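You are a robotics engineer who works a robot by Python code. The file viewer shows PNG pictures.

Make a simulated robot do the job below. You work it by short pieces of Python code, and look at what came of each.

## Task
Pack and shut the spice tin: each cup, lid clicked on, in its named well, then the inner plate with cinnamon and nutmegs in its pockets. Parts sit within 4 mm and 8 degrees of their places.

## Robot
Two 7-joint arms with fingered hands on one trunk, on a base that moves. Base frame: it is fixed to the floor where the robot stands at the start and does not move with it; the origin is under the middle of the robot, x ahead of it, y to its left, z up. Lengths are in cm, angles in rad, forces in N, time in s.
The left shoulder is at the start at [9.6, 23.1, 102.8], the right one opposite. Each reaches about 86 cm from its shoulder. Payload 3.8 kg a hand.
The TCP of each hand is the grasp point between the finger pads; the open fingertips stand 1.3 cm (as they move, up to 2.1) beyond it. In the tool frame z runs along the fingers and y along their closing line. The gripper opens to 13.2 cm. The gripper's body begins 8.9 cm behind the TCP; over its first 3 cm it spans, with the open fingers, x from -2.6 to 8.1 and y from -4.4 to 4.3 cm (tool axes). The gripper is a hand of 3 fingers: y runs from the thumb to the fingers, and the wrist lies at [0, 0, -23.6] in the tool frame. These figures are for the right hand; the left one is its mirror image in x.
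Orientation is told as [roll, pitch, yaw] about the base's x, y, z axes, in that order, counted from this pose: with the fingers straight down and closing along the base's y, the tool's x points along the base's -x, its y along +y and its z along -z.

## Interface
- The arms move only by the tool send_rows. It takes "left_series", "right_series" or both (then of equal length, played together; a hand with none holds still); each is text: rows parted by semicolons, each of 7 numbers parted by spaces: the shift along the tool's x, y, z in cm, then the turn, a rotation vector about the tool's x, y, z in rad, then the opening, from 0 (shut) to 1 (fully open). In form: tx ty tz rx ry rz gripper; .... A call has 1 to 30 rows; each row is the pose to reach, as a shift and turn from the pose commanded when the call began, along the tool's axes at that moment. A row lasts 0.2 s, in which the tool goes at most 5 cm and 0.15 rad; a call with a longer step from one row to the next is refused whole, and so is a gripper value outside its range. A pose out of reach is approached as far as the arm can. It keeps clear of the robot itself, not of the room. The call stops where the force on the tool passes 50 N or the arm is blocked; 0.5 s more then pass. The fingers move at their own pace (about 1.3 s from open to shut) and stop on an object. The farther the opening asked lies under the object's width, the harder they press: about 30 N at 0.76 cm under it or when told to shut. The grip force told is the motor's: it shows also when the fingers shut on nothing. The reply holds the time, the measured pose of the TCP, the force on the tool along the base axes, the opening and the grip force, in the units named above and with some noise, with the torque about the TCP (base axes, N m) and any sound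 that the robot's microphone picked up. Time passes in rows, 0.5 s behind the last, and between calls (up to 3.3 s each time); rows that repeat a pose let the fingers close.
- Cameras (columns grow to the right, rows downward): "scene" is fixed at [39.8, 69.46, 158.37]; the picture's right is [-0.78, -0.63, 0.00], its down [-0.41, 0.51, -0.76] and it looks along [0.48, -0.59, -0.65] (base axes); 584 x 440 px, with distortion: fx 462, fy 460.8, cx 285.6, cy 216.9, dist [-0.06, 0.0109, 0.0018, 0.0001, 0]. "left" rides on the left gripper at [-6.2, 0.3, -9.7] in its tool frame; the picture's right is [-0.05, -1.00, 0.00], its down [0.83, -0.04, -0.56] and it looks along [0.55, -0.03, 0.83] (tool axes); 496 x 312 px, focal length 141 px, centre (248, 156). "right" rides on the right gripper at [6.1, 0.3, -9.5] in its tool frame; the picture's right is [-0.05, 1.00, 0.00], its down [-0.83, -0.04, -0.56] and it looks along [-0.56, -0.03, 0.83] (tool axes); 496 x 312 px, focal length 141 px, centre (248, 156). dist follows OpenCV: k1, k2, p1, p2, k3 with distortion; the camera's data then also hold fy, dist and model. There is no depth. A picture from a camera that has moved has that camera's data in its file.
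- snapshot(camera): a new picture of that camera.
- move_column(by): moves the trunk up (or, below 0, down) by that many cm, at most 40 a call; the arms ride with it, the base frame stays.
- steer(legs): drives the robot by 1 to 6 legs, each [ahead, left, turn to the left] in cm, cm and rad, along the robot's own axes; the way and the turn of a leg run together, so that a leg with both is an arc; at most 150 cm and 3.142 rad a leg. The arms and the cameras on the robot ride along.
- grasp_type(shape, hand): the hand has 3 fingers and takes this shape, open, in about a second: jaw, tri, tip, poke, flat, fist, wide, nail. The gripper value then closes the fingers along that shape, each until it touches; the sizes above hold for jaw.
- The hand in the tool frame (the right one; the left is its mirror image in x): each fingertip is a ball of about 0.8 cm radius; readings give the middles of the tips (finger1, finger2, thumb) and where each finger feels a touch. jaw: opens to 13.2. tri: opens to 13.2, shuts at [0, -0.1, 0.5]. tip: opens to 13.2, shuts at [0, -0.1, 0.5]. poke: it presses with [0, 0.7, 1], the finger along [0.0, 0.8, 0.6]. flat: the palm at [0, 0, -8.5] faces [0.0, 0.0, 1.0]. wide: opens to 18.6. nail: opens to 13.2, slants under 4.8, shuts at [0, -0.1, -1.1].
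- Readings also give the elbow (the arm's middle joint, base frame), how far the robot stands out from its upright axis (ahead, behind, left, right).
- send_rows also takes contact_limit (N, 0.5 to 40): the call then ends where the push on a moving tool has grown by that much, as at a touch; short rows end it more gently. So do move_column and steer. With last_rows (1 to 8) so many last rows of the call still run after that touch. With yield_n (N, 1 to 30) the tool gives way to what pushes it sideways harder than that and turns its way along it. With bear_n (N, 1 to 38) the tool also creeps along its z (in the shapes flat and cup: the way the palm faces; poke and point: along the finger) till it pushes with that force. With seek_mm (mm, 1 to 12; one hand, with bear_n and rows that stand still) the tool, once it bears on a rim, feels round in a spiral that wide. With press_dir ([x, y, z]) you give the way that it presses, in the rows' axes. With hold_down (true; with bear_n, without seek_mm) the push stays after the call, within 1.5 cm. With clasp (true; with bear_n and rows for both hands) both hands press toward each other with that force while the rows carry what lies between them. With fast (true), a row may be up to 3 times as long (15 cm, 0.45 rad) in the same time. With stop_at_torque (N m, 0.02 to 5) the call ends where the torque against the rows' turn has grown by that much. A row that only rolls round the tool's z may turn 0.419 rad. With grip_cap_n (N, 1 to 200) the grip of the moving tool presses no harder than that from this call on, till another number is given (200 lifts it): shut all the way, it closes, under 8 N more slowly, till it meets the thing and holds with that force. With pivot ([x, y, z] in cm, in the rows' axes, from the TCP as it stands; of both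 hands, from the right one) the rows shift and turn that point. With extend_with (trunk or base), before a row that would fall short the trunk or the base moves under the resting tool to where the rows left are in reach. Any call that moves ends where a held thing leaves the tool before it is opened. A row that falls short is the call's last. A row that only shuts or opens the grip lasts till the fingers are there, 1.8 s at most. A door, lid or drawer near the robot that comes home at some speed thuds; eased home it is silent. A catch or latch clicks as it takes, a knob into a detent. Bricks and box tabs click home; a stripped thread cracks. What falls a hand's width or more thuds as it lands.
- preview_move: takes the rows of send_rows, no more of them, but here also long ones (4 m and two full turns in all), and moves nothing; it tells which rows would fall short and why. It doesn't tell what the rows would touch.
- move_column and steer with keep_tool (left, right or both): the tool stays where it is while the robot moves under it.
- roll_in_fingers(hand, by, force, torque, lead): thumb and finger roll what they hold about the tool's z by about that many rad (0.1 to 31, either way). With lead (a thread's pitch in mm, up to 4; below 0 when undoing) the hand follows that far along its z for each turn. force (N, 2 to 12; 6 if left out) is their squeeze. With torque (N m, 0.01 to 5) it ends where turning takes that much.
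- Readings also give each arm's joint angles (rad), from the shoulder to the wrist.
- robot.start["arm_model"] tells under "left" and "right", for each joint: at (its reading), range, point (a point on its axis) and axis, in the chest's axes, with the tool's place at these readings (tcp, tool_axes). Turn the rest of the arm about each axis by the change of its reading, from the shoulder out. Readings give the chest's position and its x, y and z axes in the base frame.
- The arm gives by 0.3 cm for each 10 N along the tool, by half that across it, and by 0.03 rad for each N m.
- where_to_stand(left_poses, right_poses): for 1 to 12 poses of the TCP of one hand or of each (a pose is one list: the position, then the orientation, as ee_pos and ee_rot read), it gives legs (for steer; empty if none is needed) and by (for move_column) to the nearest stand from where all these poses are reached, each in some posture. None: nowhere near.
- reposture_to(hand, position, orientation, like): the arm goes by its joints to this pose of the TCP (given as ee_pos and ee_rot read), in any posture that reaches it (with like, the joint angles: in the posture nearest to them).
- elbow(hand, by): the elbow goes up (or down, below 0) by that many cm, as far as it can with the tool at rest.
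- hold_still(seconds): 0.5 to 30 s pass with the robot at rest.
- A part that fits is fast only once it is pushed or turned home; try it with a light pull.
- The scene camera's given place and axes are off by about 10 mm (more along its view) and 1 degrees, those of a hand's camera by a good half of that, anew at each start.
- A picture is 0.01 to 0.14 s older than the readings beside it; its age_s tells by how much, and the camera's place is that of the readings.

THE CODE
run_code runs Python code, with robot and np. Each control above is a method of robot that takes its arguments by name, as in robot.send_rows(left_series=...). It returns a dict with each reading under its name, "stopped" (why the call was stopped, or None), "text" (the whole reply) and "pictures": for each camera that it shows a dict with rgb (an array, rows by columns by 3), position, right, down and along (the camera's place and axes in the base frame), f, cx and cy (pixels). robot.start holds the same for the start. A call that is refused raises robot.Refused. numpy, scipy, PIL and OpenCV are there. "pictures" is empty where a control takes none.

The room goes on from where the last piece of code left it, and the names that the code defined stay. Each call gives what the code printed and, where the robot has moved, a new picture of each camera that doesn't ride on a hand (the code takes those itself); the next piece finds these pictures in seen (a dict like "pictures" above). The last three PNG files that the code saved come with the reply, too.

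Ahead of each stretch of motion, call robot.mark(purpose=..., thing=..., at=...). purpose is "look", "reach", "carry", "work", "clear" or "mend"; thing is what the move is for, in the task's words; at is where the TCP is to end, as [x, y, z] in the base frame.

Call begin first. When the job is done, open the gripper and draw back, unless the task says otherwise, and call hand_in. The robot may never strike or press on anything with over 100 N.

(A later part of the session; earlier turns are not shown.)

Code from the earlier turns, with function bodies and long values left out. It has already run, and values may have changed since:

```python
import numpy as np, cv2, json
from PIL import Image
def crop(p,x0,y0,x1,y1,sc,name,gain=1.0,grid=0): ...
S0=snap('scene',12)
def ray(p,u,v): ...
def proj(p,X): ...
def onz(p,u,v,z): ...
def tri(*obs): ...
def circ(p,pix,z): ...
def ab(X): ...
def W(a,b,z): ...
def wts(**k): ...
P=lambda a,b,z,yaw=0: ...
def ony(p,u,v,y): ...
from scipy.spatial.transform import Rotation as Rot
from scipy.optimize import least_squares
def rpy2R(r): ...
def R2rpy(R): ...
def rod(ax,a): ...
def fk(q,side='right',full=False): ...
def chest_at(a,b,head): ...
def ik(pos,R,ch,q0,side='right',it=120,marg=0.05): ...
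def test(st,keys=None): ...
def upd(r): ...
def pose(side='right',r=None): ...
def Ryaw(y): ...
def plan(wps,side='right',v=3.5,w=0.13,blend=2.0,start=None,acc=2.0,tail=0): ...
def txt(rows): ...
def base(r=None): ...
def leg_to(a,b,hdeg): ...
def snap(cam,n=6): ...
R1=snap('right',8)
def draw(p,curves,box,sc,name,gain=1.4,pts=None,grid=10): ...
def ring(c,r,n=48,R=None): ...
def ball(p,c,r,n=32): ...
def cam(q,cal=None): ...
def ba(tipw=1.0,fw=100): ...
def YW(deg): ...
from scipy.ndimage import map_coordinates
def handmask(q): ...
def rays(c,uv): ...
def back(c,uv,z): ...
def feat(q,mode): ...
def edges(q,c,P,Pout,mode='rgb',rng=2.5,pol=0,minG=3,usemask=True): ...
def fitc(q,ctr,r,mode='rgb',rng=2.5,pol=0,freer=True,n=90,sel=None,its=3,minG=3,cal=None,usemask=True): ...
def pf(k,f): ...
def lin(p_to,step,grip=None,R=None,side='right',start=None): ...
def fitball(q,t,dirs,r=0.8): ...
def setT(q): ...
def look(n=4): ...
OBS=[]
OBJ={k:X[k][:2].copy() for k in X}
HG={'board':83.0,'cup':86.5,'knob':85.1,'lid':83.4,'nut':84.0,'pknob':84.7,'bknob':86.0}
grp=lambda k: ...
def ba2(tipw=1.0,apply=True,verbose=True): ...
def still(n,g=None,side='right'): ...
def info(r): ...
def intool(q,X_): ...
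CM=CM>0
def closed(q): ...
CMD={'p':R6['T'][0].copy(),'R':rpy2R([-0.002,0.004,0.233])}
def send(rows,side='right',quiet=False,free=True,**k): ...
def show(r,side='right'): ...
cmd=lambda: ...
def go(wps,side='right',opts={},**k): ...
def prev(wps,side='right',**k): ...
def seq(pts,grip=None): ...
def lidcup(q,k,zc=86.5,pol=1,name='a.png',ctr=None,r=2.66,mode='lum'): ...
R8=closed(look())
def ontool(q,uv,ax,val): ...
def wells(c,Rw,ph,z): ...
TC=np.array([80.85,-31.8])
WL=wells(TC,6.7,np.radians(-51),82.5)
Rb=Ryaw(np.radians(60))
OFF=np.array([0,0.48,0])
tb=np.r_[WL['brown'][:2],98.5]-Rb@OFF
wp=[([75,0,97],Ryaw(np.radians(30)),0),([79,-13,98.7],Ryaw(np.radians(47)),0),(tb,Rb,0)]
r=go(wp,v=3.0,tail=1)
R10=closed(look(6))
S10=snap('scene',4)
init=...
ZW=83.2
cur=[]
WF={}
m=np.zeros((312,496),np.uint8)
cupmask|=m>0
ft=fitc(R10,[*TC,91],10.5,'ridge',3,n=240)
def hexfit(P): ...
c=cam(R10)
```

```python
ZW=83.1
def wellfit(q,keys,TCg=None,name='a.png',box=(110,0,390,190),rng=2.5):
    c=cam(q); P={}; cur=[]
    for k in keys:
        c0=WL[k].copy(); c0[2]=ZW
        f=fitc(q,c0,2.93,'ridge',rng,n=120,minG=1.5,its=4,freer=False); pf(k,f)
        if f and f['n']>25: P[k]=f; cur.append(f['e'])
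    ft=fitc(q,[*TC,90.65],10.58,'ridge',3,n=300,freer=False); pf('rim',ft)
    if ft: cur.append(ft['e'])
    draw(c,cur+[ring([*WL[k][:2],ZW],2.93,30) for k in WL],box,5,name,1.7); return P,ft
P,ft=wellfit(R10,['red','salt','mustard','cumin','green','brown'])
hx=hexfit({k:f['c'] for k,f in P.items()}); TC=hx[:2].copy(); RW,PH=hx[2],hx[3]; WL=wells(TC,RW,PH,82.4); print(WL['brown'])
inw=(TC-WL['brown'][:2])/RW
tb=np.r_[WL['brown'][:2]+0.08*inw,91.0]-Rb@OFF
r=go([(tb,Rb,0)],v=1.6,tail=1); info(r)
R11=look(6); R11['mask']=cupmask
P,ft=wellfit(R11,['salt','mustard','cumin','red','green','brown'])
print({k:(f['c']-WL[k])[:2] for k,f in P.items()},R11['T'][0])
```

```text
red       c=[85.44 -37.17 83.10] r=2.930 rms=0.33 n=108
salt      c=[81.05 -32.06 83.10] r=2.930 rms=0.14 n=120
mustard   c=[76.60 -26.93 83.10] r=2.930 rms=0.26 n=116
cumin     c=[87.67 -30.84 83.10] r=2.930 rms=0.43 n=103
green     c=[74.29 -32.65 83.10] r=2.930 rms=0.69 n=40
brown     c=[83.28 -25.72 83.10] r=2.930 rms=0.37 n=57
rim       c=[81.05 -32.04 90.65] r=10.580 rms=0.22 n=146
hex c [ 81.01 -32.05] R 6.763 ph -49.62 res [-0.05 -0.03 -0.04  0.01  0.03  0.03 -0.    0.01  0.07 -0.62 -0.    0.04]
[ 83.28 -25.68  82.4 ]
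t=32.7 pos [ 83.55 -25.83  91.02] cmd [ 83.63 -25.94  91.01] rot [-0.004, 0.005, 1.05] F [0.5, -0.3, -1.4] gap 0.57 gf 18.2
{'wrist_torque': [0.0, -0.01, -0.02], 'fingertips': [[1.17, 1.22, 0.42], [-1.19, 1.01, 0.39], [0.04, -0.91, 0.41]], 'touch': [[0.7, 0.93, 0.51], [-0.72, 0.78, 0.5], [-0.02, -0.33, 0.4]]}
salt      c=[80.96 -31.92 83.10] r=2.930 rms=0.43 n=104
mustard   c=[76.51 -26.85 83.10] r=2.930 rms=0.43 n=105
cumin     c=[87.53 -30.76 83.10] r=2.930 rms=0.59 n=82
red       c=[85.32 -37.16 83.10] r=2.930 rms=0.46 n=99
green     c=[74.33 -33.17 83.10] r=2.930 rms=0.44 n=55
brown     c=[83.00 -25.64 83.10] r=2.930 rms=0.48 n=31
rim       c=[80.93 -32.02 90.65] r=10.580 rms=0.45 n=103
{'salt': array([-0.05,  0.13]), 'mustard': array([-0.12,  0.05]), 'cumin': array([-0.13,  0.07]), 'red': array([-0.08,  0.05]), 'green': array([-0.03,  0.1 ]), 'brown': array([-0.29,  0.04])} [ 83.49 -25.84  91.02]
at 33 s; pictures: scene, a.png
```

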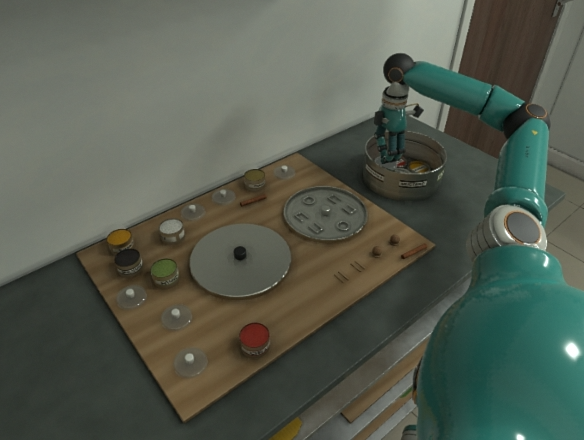

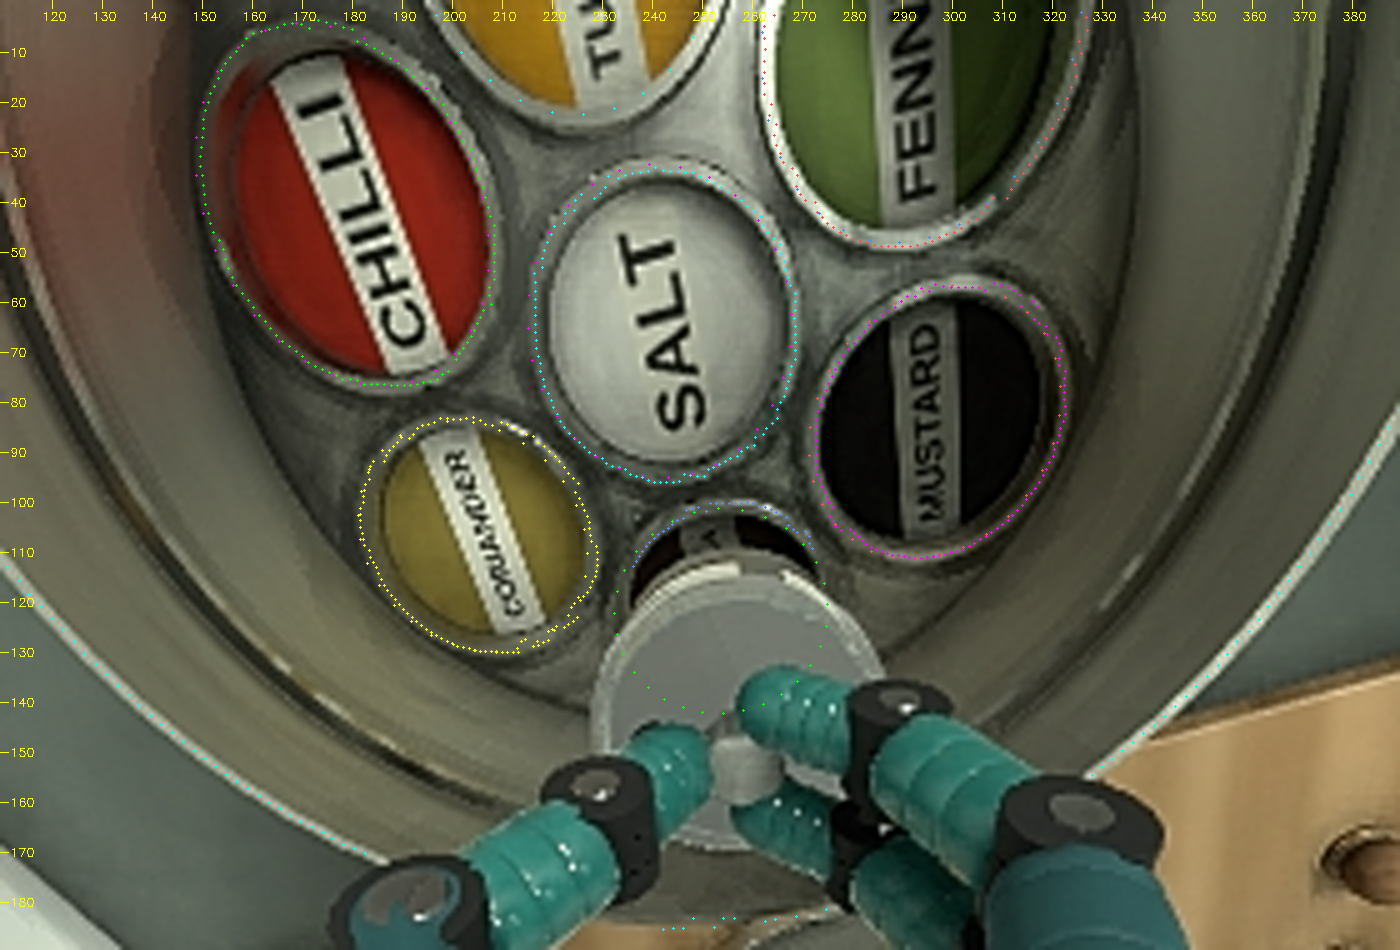

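```python
def shift(qa,qb,box):
    x0,y0,x1,y1=box; A=qa['rgb'].mean(2); B=qb['rgb'].mean(2); yy,xx=np.mgrid[y0:y1,x0:x1]; a=A[y0:y1,x0:x1]
    def f(s): b=map_coordinates(B,[yy+s[1],xx+s[0]],order=3,mode='nearest'); return ((b-b.mean())/b.std()-(a-a.mean())/a.std()).ravel()
    s=least_squares(f,[0,0],diff_step=None); return s.x,round(float(np.sqrt(np.mean(s.fun**2))),2)
print('label',shift(R8,R11,(248,110,272,119)),'knob',shift(R8,R11,(250,145,268,163)))
p,Rt=R11['T']; cupb=p+Rt@[0,.48,5.4]; d=(WL['brown'][:2]+[-0.09,0.08])-cupb[:2]; print(d)
q=CMD['p']+np.r_[d,0]
r=send(seq([([q[0],q[1],89.1],None,0.4),([q[0],q[1],87.2],None,0.12)]),contact_limit=3); info(r)
R12=look(4); R12['mask']=cupmask
P,ft=wellfit(R12,['salt','mustard','cumin','red','green'])
print({k:(f['c']-WL[k])[:2] for k,f in P.items()},R12['T'][0])
print('label',shift(R8,R12,(248,110,272,119)))
```

```text
label (array([-0.21,  0.26]), 0.66) knob (array([-0.68, -0.27]), 0.57)
[0.12 0.02]
t=37.1 pos [ 83.66 -25.77  87.72] cmd [ 83.74 -25.92  87.72] rot [-0.005, 0.003, 1.05] F [0.2, -0.6, 0.4] gap 0.58 gf 17.4
   | stopped in row 20 (right hand): the force on the tool changed by as much as was asked; the commanded pose now lies on the row's line, as far along as the tool got
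{'wrist_torque': [0.03, -0.02, -0.03], 'fingertips': [[1.19, 1.07, 0.47], [-1.19, 1.01, 0.39], [0.04, -0.91, 0.41]], 'touch': [[0.69, 0.85, 0.34], [-0.7, 0.77, 0.55], [-0.04, -0.25, 0.45]]}
salt      c=[81.02 -31.92 83.10] r=2.930 rms=0.45 n=101
mustard   c=[76.59 -26.79 83.10] r=2.930 rms=0.37 n=111
cumin     c=[87.64 -30.79 83.10] r=2.930 rms=0.65 n=71
red       c=[85.40 -37.18 83.10] r=2.930 rms=0.41 n=81
green     c=[74.41 -33.20 83.10] r=2.930 rms=0.44 n=48
rim       c=[81.04 -31.84 90.65] r=10.580 rms=0.45 n=102
{'salt': array([0.  , 0.13]), 'mustard': array([-0.04,  0.1 ]), 'cumin': array([-0.02,  0.04]), 'red': array([0.01, 0.03]), 'green': array([0.05, 0.07])} [ 83.58 -25.78  87.72]
label (array([-0.25,  0.36]), 0.65)
at 37 s; pictures: scene, a.png
```

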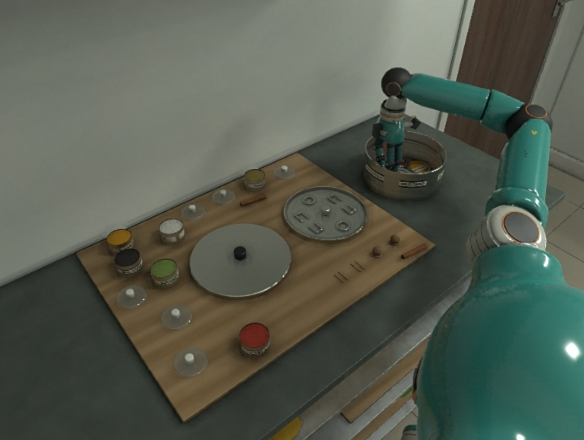

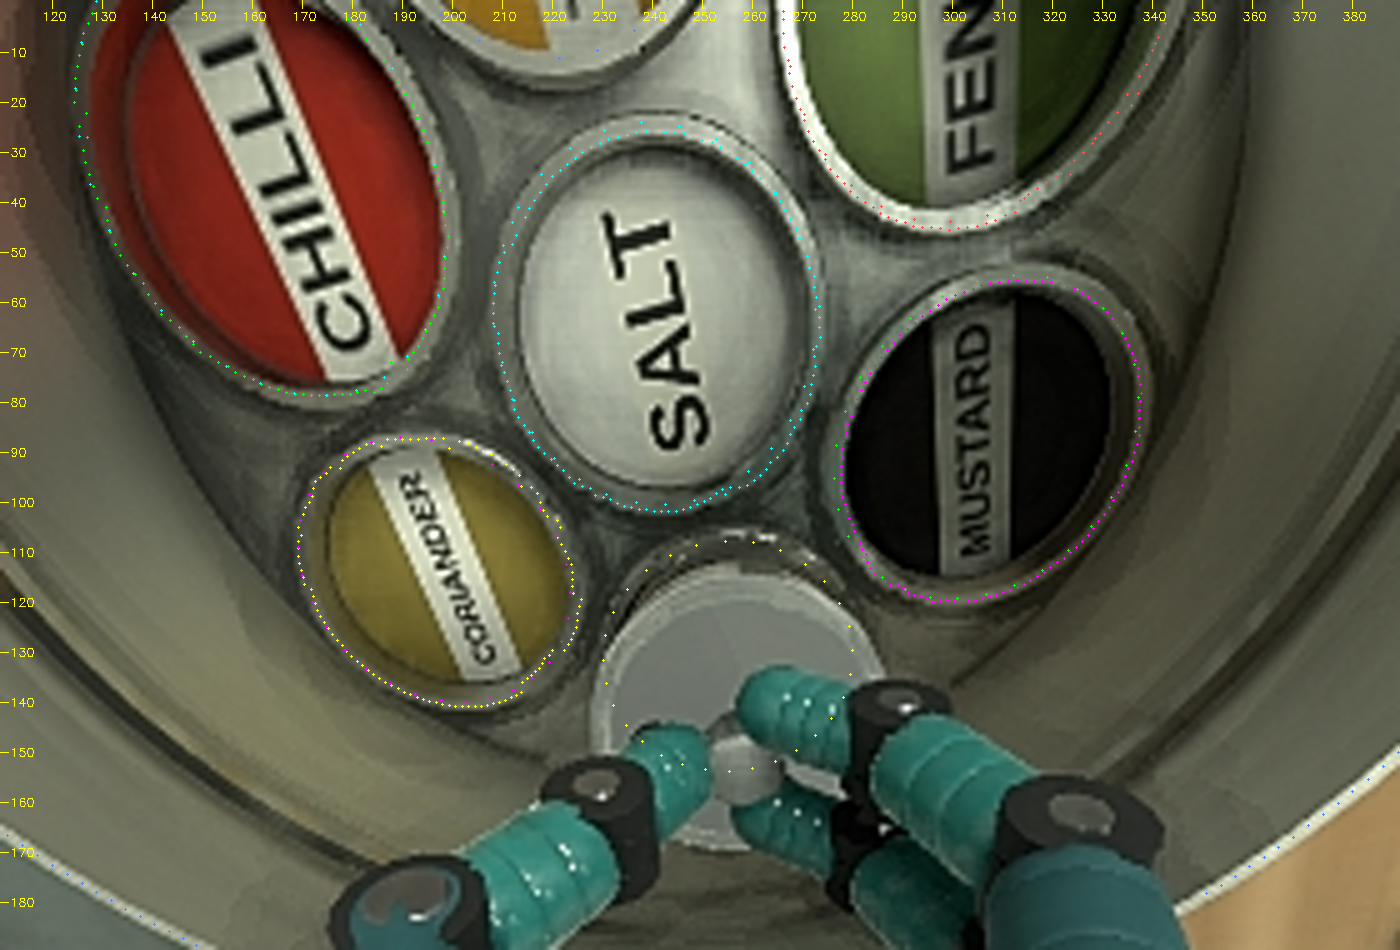

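```python
def release(g=0.18,up=94.5):
    r=send(still(1,g),quiet=True); return r
def yawR(deg): return Ryaw(np.radians(deg))
robot.mark(purpose='clear',thing='brown cup in its well',at=[CMD['p'][0],CMD['p'][1],94.5])
r=release(); show(r)
q=CMD['p'].copy()
r=go([([q[0],q[1],94.5],None,0.18)],v=2.5)
R13=look(4)
Rf=yawR(30); hv=np.r_[OBJ['F'],87.4]-Rf@[0,.35,0]
wp=[([82,-10,96],yawR(52),0.22),([hv[0]-0.3,hv[1]-5,92],Rf,0.22),(hv+[0,0,1.5],Rf,0.22),(hv,Rf,0.22,1.5)]
rr=prev(wp,v=4)
crop(R13,130,0,380,200,6,'a.png',1.6,10);
```

```text
t=39.0 pos [ 83.67 -25.77  87.76] cmd [ 83.74 -25.92  87.72] rot [-0.005, 0.003, 1.05] F [0.21, -0.03, 0.3] gap 2.41 gf 0.0
t=40.4 pos [ 83.7  -25.86  94.5 ] cmd [ 83.73 -25.9   94.5 ] rot [-0.005, 0.003, 1.05] F [-0.2, 0.3, -0.2] gap 2.56 gf 0.0
21 rows: every row is in reach
at 40 s; pictures: scene, a.png
```

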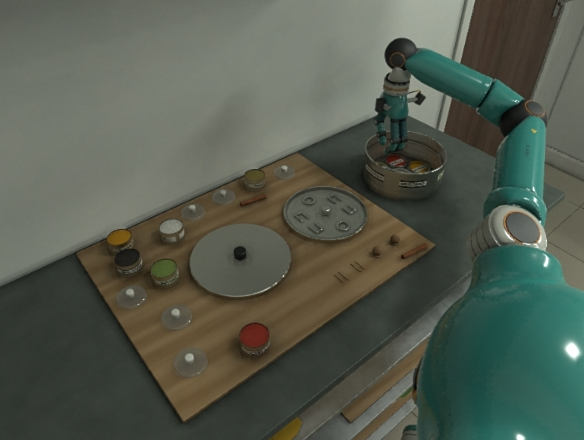

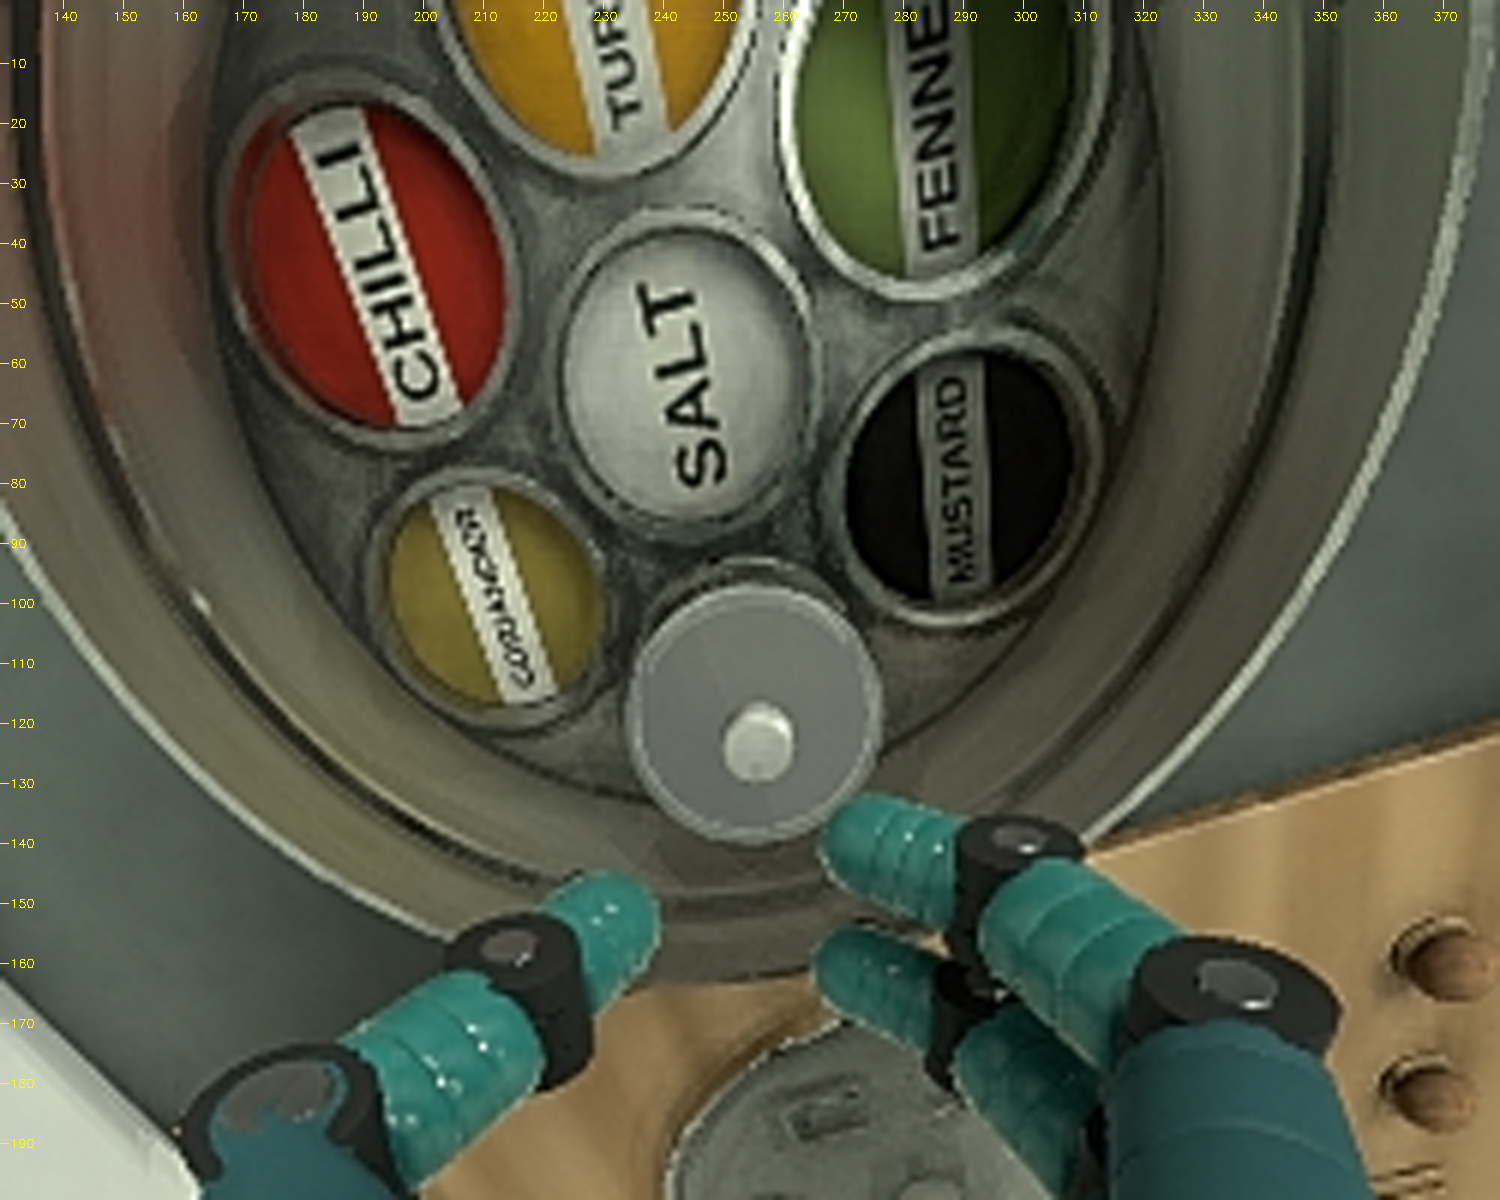

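```python
f=fitc(R13,np.r_[WL['brown'][:2],87.5],.76,'lum',3,pol=-1,freer=False,usemask=False); pf('knob in well',f); print(WL['brown'])
robot.mark(purpose='reach',thing='lid for the chilli cup',at=[hv[0],hv[1],85.2])
r=go(wp,v=4,tail=1)
def knobfit(q,xy,z,rk=.76):
    c=cam(q); uv=proj(c,np.r_[xy,z])[0]; im=cv2.GaussianBlur(q['rgb'].min(2).astype(np.float32),(0,0),2.0); u0,v0=uv.round().astype(int); w=9
    sub=im[v0-w:v0+w+1,u0-w:u0+w+1]; j=np.unravel_index(sub.argmax(),sub.shape); best=None
    for st in (np.r_[xy,z],back(c,[(u0-w+j[1],v0-w+j[0])],z)[0]):
        f=fitc(q,st,rk,'lum',3,pol=-1,freer=False,usemask=False,its=4)
        if f and (best is None or f['n']-60*f['rms']>best['n']-60*best['rms']): best=f
    return best
def hoverlid(k,cupk=None):
    q=look(4); f=knobfit(q,OBJ[k],HG['knob']); pf('knob',f); fl=fitc(q,np.r_[f['c'][:2],83.4],3.06,'wood',2.0,pol=1,freer=False); pf('disc',fl)
    print('model',OBJ[k],'in tool',intool(q,f['c']),'T',q['T'][0]); cur=[f['e'],fl['e']]; fc=None
    if cupk:
        fc=fitc(q,np.r_[OBJ[cupk],86.55],2.68,'rgb',2.5); pf(cupk,fc); print('model',OBJ[cupk])
        if fc: cur.append(fc['e'])
    draw(cam(q),cur,(60,20,440,240),4,'a.png',1.5); return q,f,fc
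Q1,f,fc=hoverlid('F','red')
```

```text
knob in well c=[83.12 -25.68 87.50] r=0.760 rms=0.36 n=84
[ 83.28 -25.68  82.4 ]
t=44.9 pos [82.77 43.7  87.  ] cmd [82.76 43.72 87.16] rot [-0.005, 0.007, 0.528] F [-0.2, -0.3, -0.6] gap 2.93 gf 0.0
knob      c=[82.53 44.05 84.97] r=0.760 rms=0.26 n=90
disc      c=[82.47 44.02 83.40] r=3.060 rms=0.62 n=41
model [82.58 44.06] in tool [-0.02  0.32  2.08] T [82.69 43.78 87.05]
red       c=[75.85 33.97 86.55] r=2.607 rms=0.12 n=37
model [75.92 33.91]
at 45 s; pictures: scene, a.png
```

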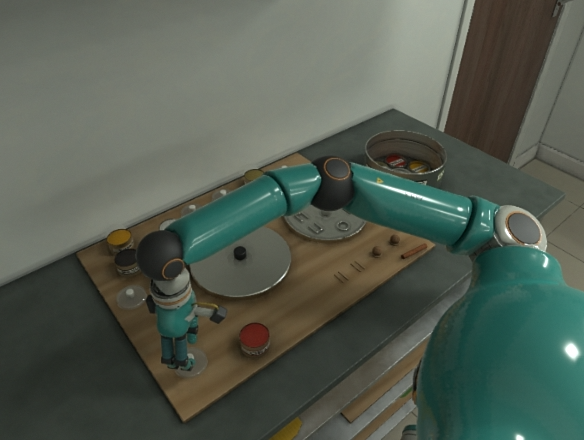

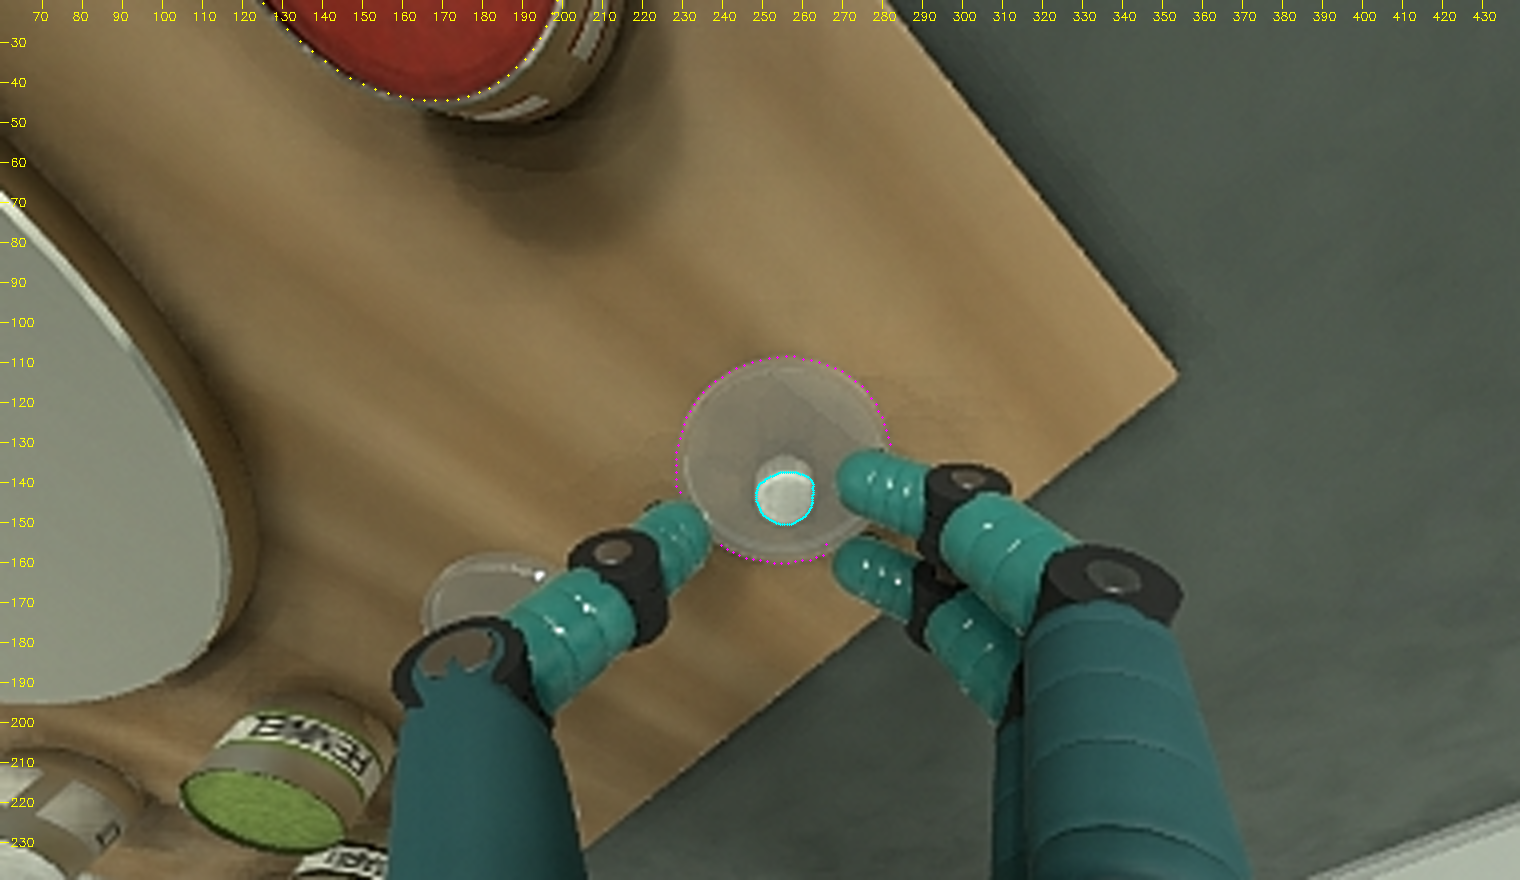

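```python
CMD['R']=Rot.from_rotvec([-0.006,0.001,0]).as_matrix()@Ryaw(0.526); CMD['p']=Q1['T'][0].copy()
def grasp_lid(q,f,R,ztouch=85.2,yoff=0.33):
    p,Rt=q['T']; d=f['c'][:2]-(p+Rt@[0,yoff,2.0])[:2]
    t=np.r_[CMD['p'][:2]+d,CMD['p'][2]+(ztouch+0.25-p[2])]
    go([(t,R,None)],v=0.9,acc=1.5)
    r=send(np.vstack([still(3),still(6,0.0)]),bear_n=2.5,grip_cap_n=18); info(r); return r
r=grasp_lid(Q1,f,Rf)
Q2=closed(look(4))
def heldlid(q):
    p,Rt=q['T']; fk_=fitc(q,p+Rt@[0,.45,.24],.76,'lum',3.0,pol=-1,freer=False,usemask=False,its=4); t=intool(q,fk_['c'])
    fw=fitc(q,p+Rt@[0,t[1],1.75],3.0,'wood',2.0,pol=1,freer=True,n=160)
    print('held knob',t,'n',fk_['n'],'disc',None if fw is None else (intool(q,fw['c']),round(fw['r'],2),fw['n'])); return t
t=heldlid(Q2)
crop(Q2,200,85,320,185,10,'a.png',1.6,10);
```

```text
t=46.0 pos [82.83 43.77 85.42] cmd [82.75 43.78 85.44] rot [0.004, -0.001, 0.518] F [-0.1, 0.3, -0.1] gap 2.93 gf 0.0
t=48.7 pos [82.75 43.79 85.17] cmd [82.75 43.78 85.12] rot [0.004, -0.001, 0.518] F [-0.07, 0.02, 1.67] gap 0.75 gf 18.3
{'mean force': [-0.07, 0.02, 1.67], 'wrist_torque': [0.01, 0.05, 0.05], 'fingertips': [[1.21, 0.53, 0.41], [-1.22, 0.72, 0.46], [0.0, -1.41, 0.3]], 'touch': [[0.73, 0.37, 0.57], [-0.69, 0.34, 0.57], [0.0, -0.81, 0.38]]}
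held knob [0.04 0.39 0.24] n 17 disc (array([ 0.13, -0.08,  1.75]), np.float64(2.99), 74)
at 49 s; pictures: scene, a.png
```

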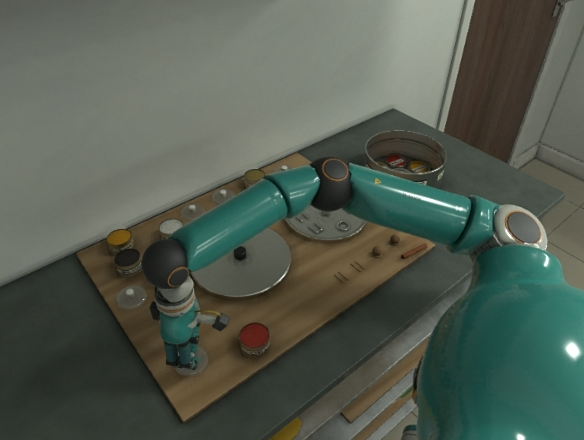

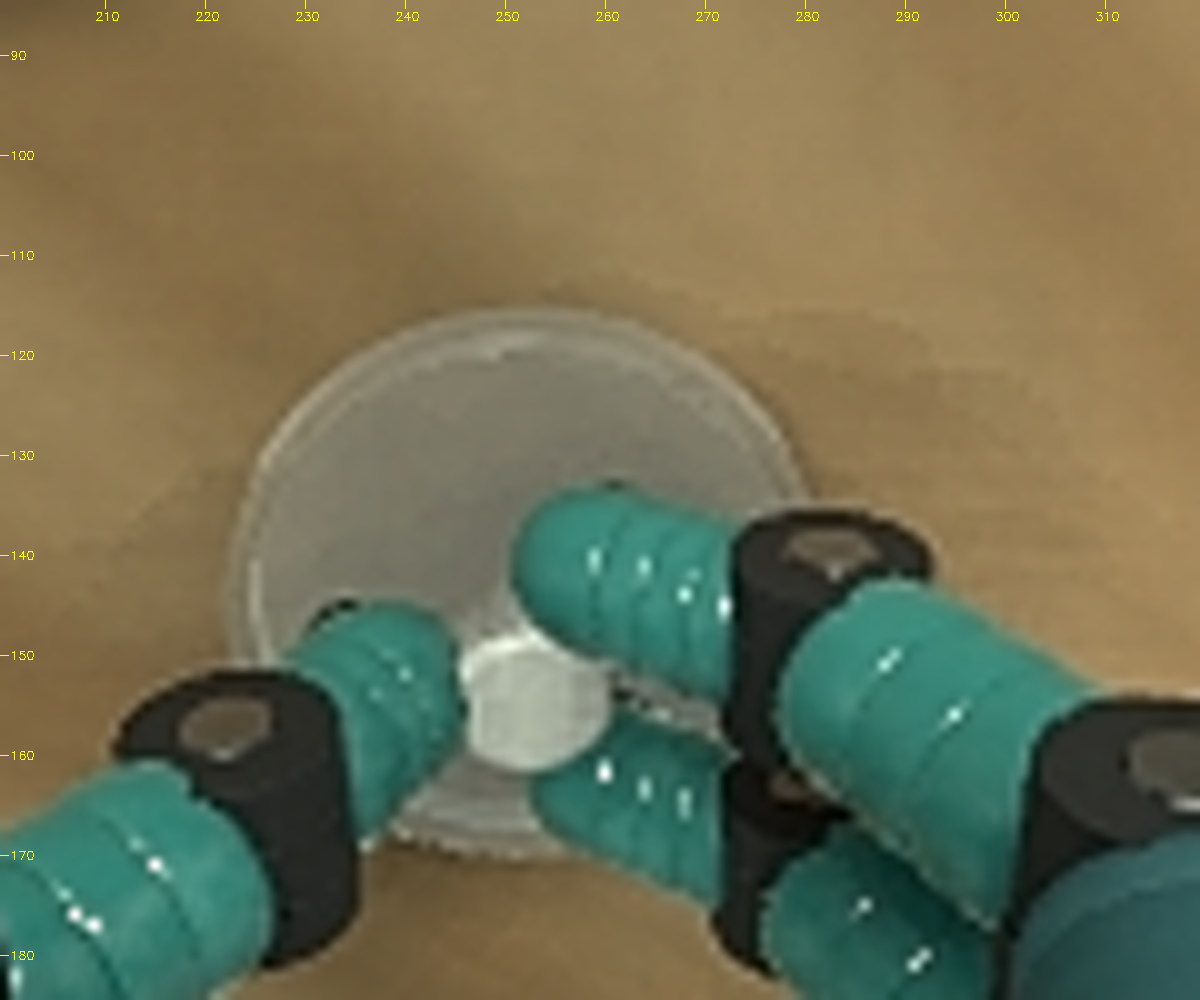

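```python
HELD={'off':np.array([0,.47,0])}
def closed(q,cup=False):
    s=int(round((HELD['off'][1]-0.47)*11)); m=np.roll(CM,s,axis=1).astype(np.uint8)
    if cup: cv2.ellipse(m,(257+s,140),(33,34),0,0,360,1,-1)
    q['mask']=m>0; return q
def heldlid(q):
    tc=q['read'].get('right_touch'); y0=HELD['off'][1]
    if tc and all(t is not None for t in tc): y0=((tc[2][1]+0.76)+((tc[0][1]+tc[1][1])/2-0.43))/2
    HELD['off']=np.array([0,y0,0]); closed(q)
    p,Rt=q['T']; fk_=fitc(q,p+Rt@[0,y0,.24],.76,'lum',2.5,pol=-1,freer=False,usemask=False,its=4); t=intool(q,fk_['c'])
    fw=fitc(q,p+Rt@[0.2,y0,1.75],2.97,'wood',2.0,pol=1,freer=True,n=160); tw=intool(q,fw['c'])
    print('held: touch y %.2f knob'%y0,t,'n',fk_['n'],'disc',tw,round(fw['r'],2),fw['n'])
    HELD['off']=np.array([np.mean([t[0]+0.05,tw[0]-0.22,0]),np.mean([t[1],tw[1]])+0.02,0]); print('off',HELD['off']); return HELD['off']
heldlid(Q2)
tg=np.r_[OBJ['red'],89.15]-Rf@HELD['off']; p=CMD['p']
robot.mark(purpose='carry',thing='lid onto the chilli cup',at=[tg[0],tg[1],88.2])
r=go([([p[0],p[1],89.6],Rf,0),(tg+[0,0,1.2],Rf,0),(tg,Rf,0,0.8)],v=2.0,tail=1); info(r)
def lidcup(q,k,pol=1,mode='lum',name='a.png',r=2.67,rng=2.5,ctr=None):
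    p,Rt=q['T']; off=HELD['off']; c0=np.r_[OBJ[k],86.5] if ctr is None else ctr
    fc=fitc(q,c0,r,mode,rng,pol=pol,freer=False,n=160,minG=1.5); pf('cup',fc)
    ff=fitc(q,fc['c'],r,mode,1.8,pol=pol,freer=True,n=160,minG=1.5); pf('cup free r',ff)
    fk_=fitc(q,p+Rt@[off[0],off[1],.24],.76,'lum',2.0,pol=-1,freer=False,usemask=False)
    t=intool(q,fc['c']); tm=intool(q,np.r_[OBJ[k],86.5])
    print('in tool: cup',t,'model cup',tm,'held',off,'knob now',intool(q,fk_['c']))
    draw(cam(q),[fc['e'],ring(fc['c'],fc['r'],40),ring(np.r_[(p+Rt@[off[0],off[1],2.4])[:2],86.5],r,24)],(208,100,298,180),14,name,1.6)
    return fc
Q3=closed(look(4)); fc=lidcup(Q3,'red')
```

```text
held: touch y -0.06 knob [-0.12 -0.09  0.24] n 70 disc [ 0.12 -0.08  1.75] 3.0 75
off [-0.06 -0.07  0.  ]
t=51.3 pos [75.8  33.83 89.24] cmd [75.82 33.87 89.2 ] rot [0.004, -0.001, 0.518] F [-0.3, 0.0, -0.6] gap 0.74 gf 18.1
{'wrist_torque': [-0.01, 0.01, -0.01], 'fingertips': [[1.21, 0.53, 0.41], [-1.22, 0.72, 0.46], [0.0, -1.41, 0.3]], 'touch': [[0.69, 0.36, 0.55], [-0.72, 0.41, 0.47], [0.04, -0.81, 0.34]]}
cup       c=[75.94 33.97 86.50] r=2.670 rms=0.46 n=57
cup free r c=[76.08 34.07 86.50] r=2.808 rms=0.44 n=61
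in tool: cup [-0.25  0.04  2.74] model cup [-0.21 -0.01  2.74] held [-0.06 -0.07  0.  ] knob now [-0.11 -0.08  0.24]
at 51 s; pictures: scene, a.png
```

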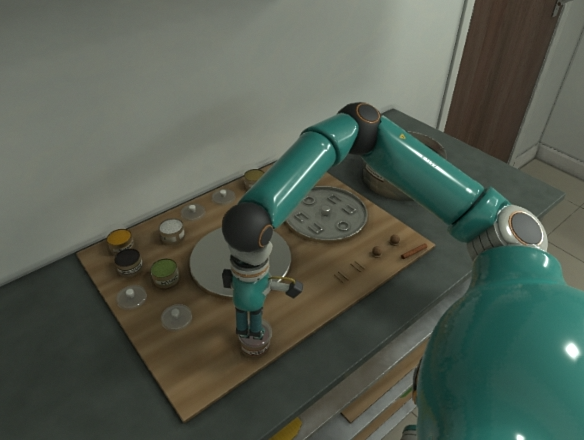

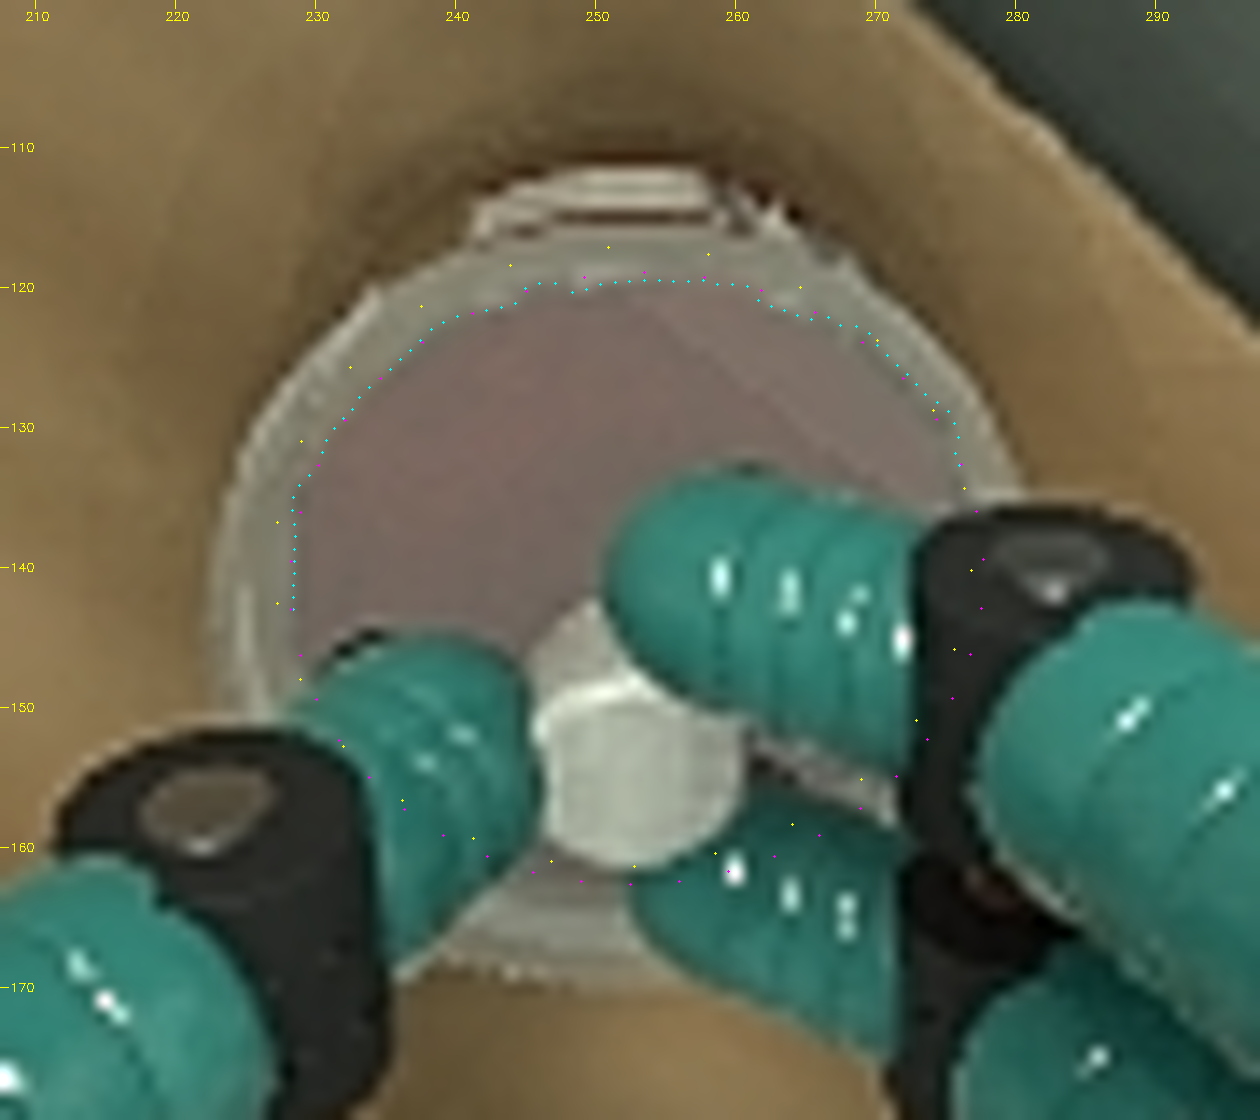

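```python
def press_lid(q,k,corr,**kw):
    dz=q['T'][0][2]-88.9
    r=send([[corr[0]*.6,corr[1]*.6,dz*.4,0,0,0,0],[corr[0],corr[1],dz,0,0,0,0]])
    q2=closed(look(3)); fc=lidcup(q2,k,**kw); e=(intool(q2,fc['c'])-HELD['off'])[:2]; print('left',e)
    return q2,e
robot.mark(purpose='work',thing='press the lid onto the chilli cup',at=[tg[0],tg[1],88.2])
Q4,e=press_lid(Q3,'red',(-0.19,0.07))
if np.linalg.norm(e)<0.14:
    r=send(still(8),bear_n=14); info(r)
    Q5=closed(look(3)); fc=lidcup(Q5,'red',name='b.png')
```

```text
t=52.1 pos [75.96 34.05 88.81] cmd [75.95 34.03 88.86] rot [0.004, -0.001, 0.518] F [0.2, 0.4, -0.8] gap 0.74 gf 18.0
cup       c=[75.96 33.97 86.50] r=2.670 rms=0.58 n=50
cup free r c=[76.05 34.04 86.50] r=2.754 rms=0.56 n=48
in tool: cup [-0.   -0.09  2.37] model cup [ 0.06 -0.13  2.37] held [-0.06 -0.07  0.  ] knob now [-0.11 -0.07  0.24]
left [ 0.05 -0.02]
t=53.8 pos [75.9  33.96 88.19] cmd [75.95 34.03 87.86] rot [0.004, -0.004, 0.517] F [0.21, -1.41, 11.08] gap 0.79 gf 17.9
   | heard: snap
{'mean force': [0.21, -1.41, 11.08], 'wrist_torque': [-0.07, -0.01, -0.01], 'fingertips': [[1.21, 0.53, 0.41], [-1.14, 0.56, 0.37], [0.0, -1.41, 0.3]], 'touch': [[0.7, 0.31, 0.58], [-0.65, 0.4, 0.66], [0.18, -1.13, 0.52]]}
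cup       c=[75.94 33.93 86.50] r=2.670 rms=0.46 n=61
cup free r c=[75.94 33.94 86.50] r=2.678 rms=0.46 n=62
in tool: cup [-0.03 -0.06  1.73] model cup [-0.   -0.08  1.73] held [-0.06 -0.07  0.  ] knob now [-0.14 -0.08  0.24]
at 54 s; pictures: scene, a.png, b.png
```

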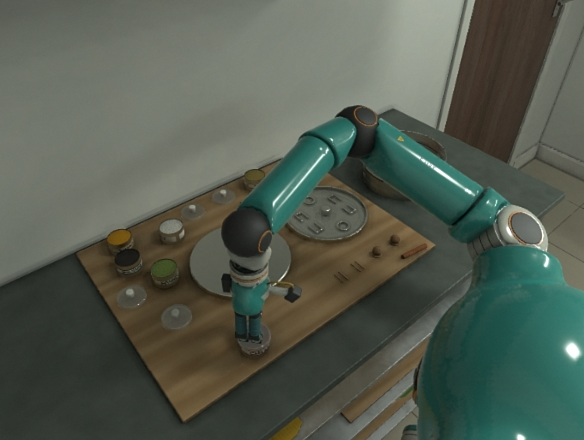

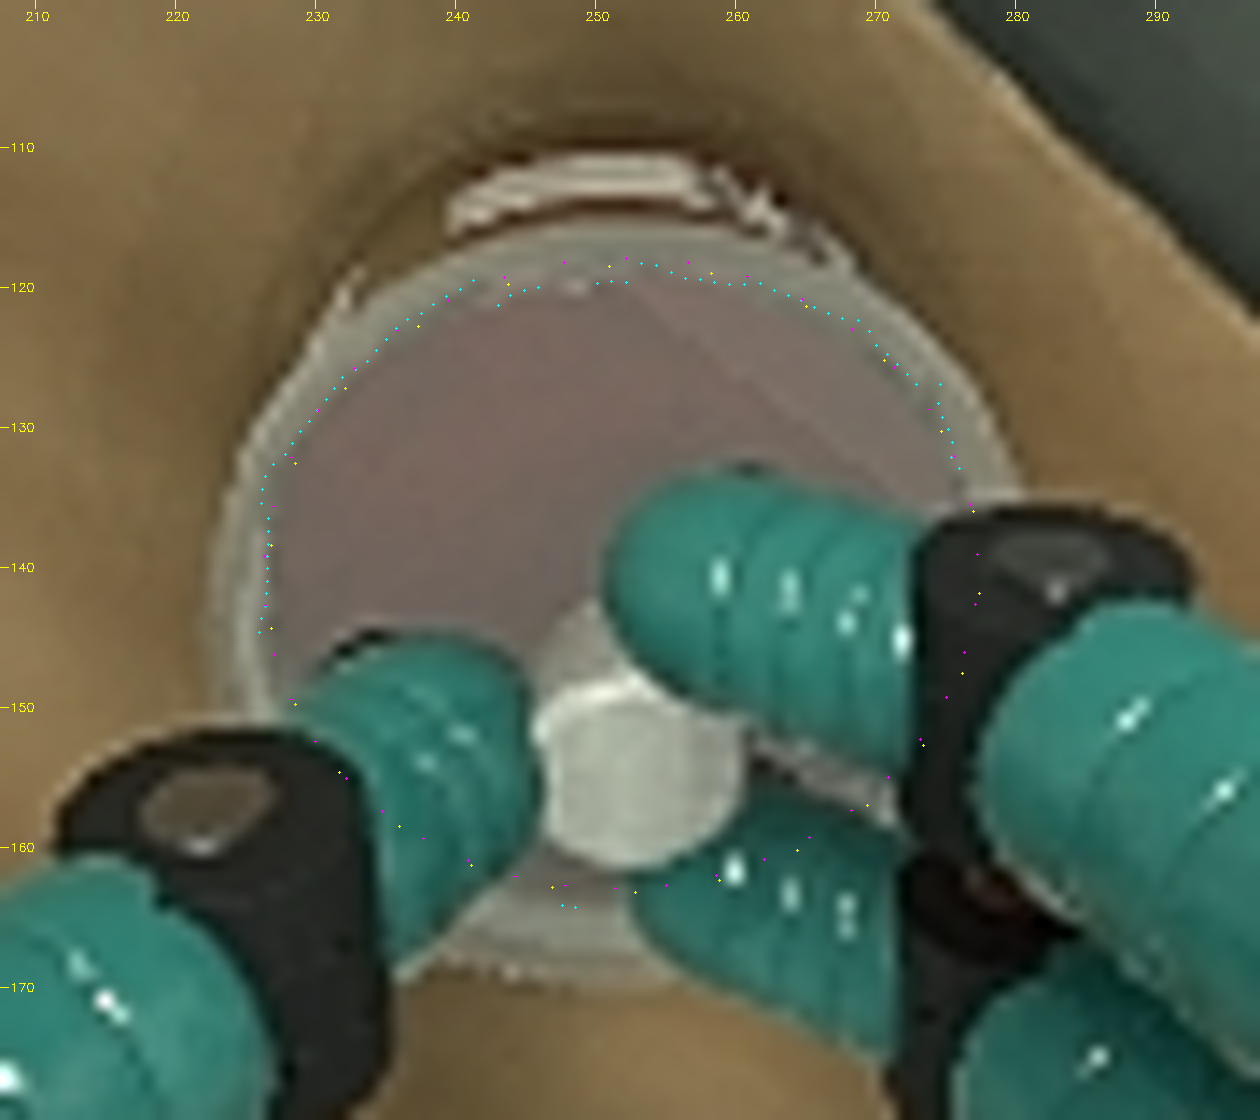

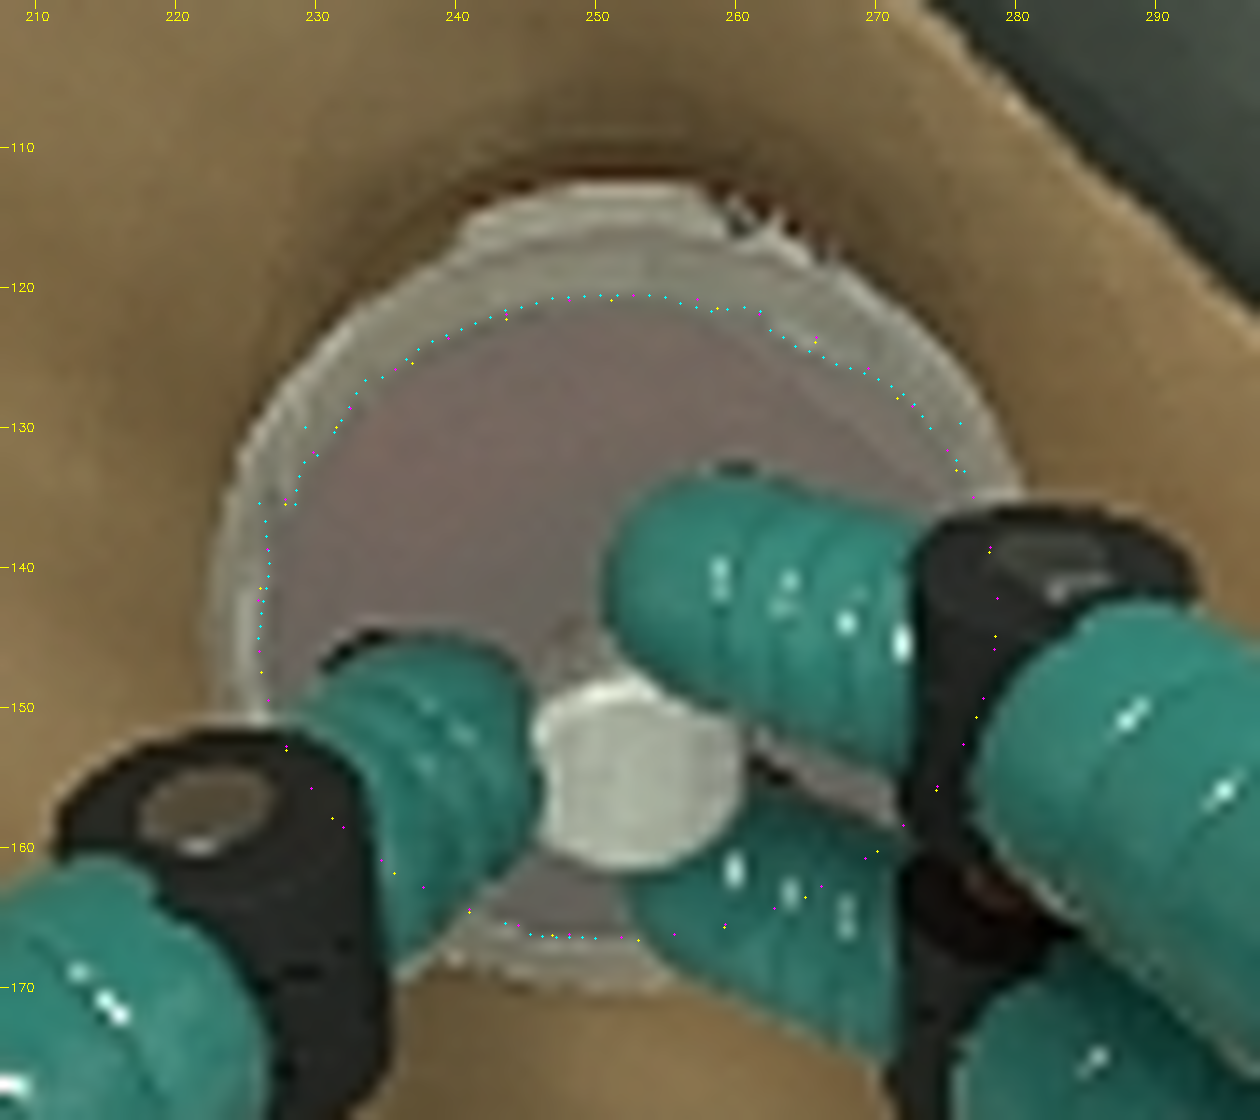

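```python
def lifttest(qseat,k,z=91.0,**kw):
    robot.mark(purpose='work',thing='light pull on the lid of the %s cup'%NAME[k],at=[CMD['p'][0],CMD['p'][1],z])
    r=go([([CMD['p'][0],CMD['p'][1],z],None,0)],v=1.4,acc=1.5)
    q=closed(look(3)); s=int(round((HELD['off'][1]-0.47)*11))
    a=shift(qseat,q,(236+s,117,280+s,131)); b=shift(qseat,q,(248+s,110,270+s,119)); print('cup disc shift',a,'label',b,'touch',r.get('right_touch'))
    im=np.hstack([crop(x,208,100,298,180,7,'b.png',1.6) for x in (qseat,q)]); Image.fromarray(im).save('b.png')
    return q,(np.linalg.norm(a[0])<0.9 and r['right_grip_force']>10)
NAME={'red':'chilli','brown':'masala','green':'fennel','mustard':'mustard','turmeric':'turmeric','salt':'salt','cumin':'coriander'}
def wellpath(k,R,via):
    inw=np.zeros(2) if k=='salt' else (TC-WL[k][:2])/RW
    T=lambda i,z: np.r_[WL[k][:2]+i*inw,z]-R@HELD['off']
    return via+[(T(0.8,98.2),R,0,2.6),(T(0.5,95.5),R,0,1.5),(T(0.1,91.2),R,0,1.5)]
Q6,ok=lifttest(Q5,'red'); print(ok)
Rr=yawR(-45)
wp=wellpath('red',Rr,[([77.5,24,95],yawR(20),0),([81,-14,98.6],yawR(-25),0,3.8)])
rr=prev(wp,v=3.0)
```

```text
t=54.9 pos [75.83 34.02 90.67] cmd [75.91 34.02 90.88] rot [0.004, -0.001, 0.519] F [1.0, 0.1, -1.1] gap 0.79 gf 18.4
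cup disc shift (array([-0.05, -0.11]), 0.44) label (array([ 0.07, -0.14]), 0.36) touch [[0.7, 0.32, 0.48], [-0.71, 0.37, 0.46], [0.08, -0.83, 0.38]]
True
29 rows: every row is in reach
at 55 s; pictures: scene, b.png
```

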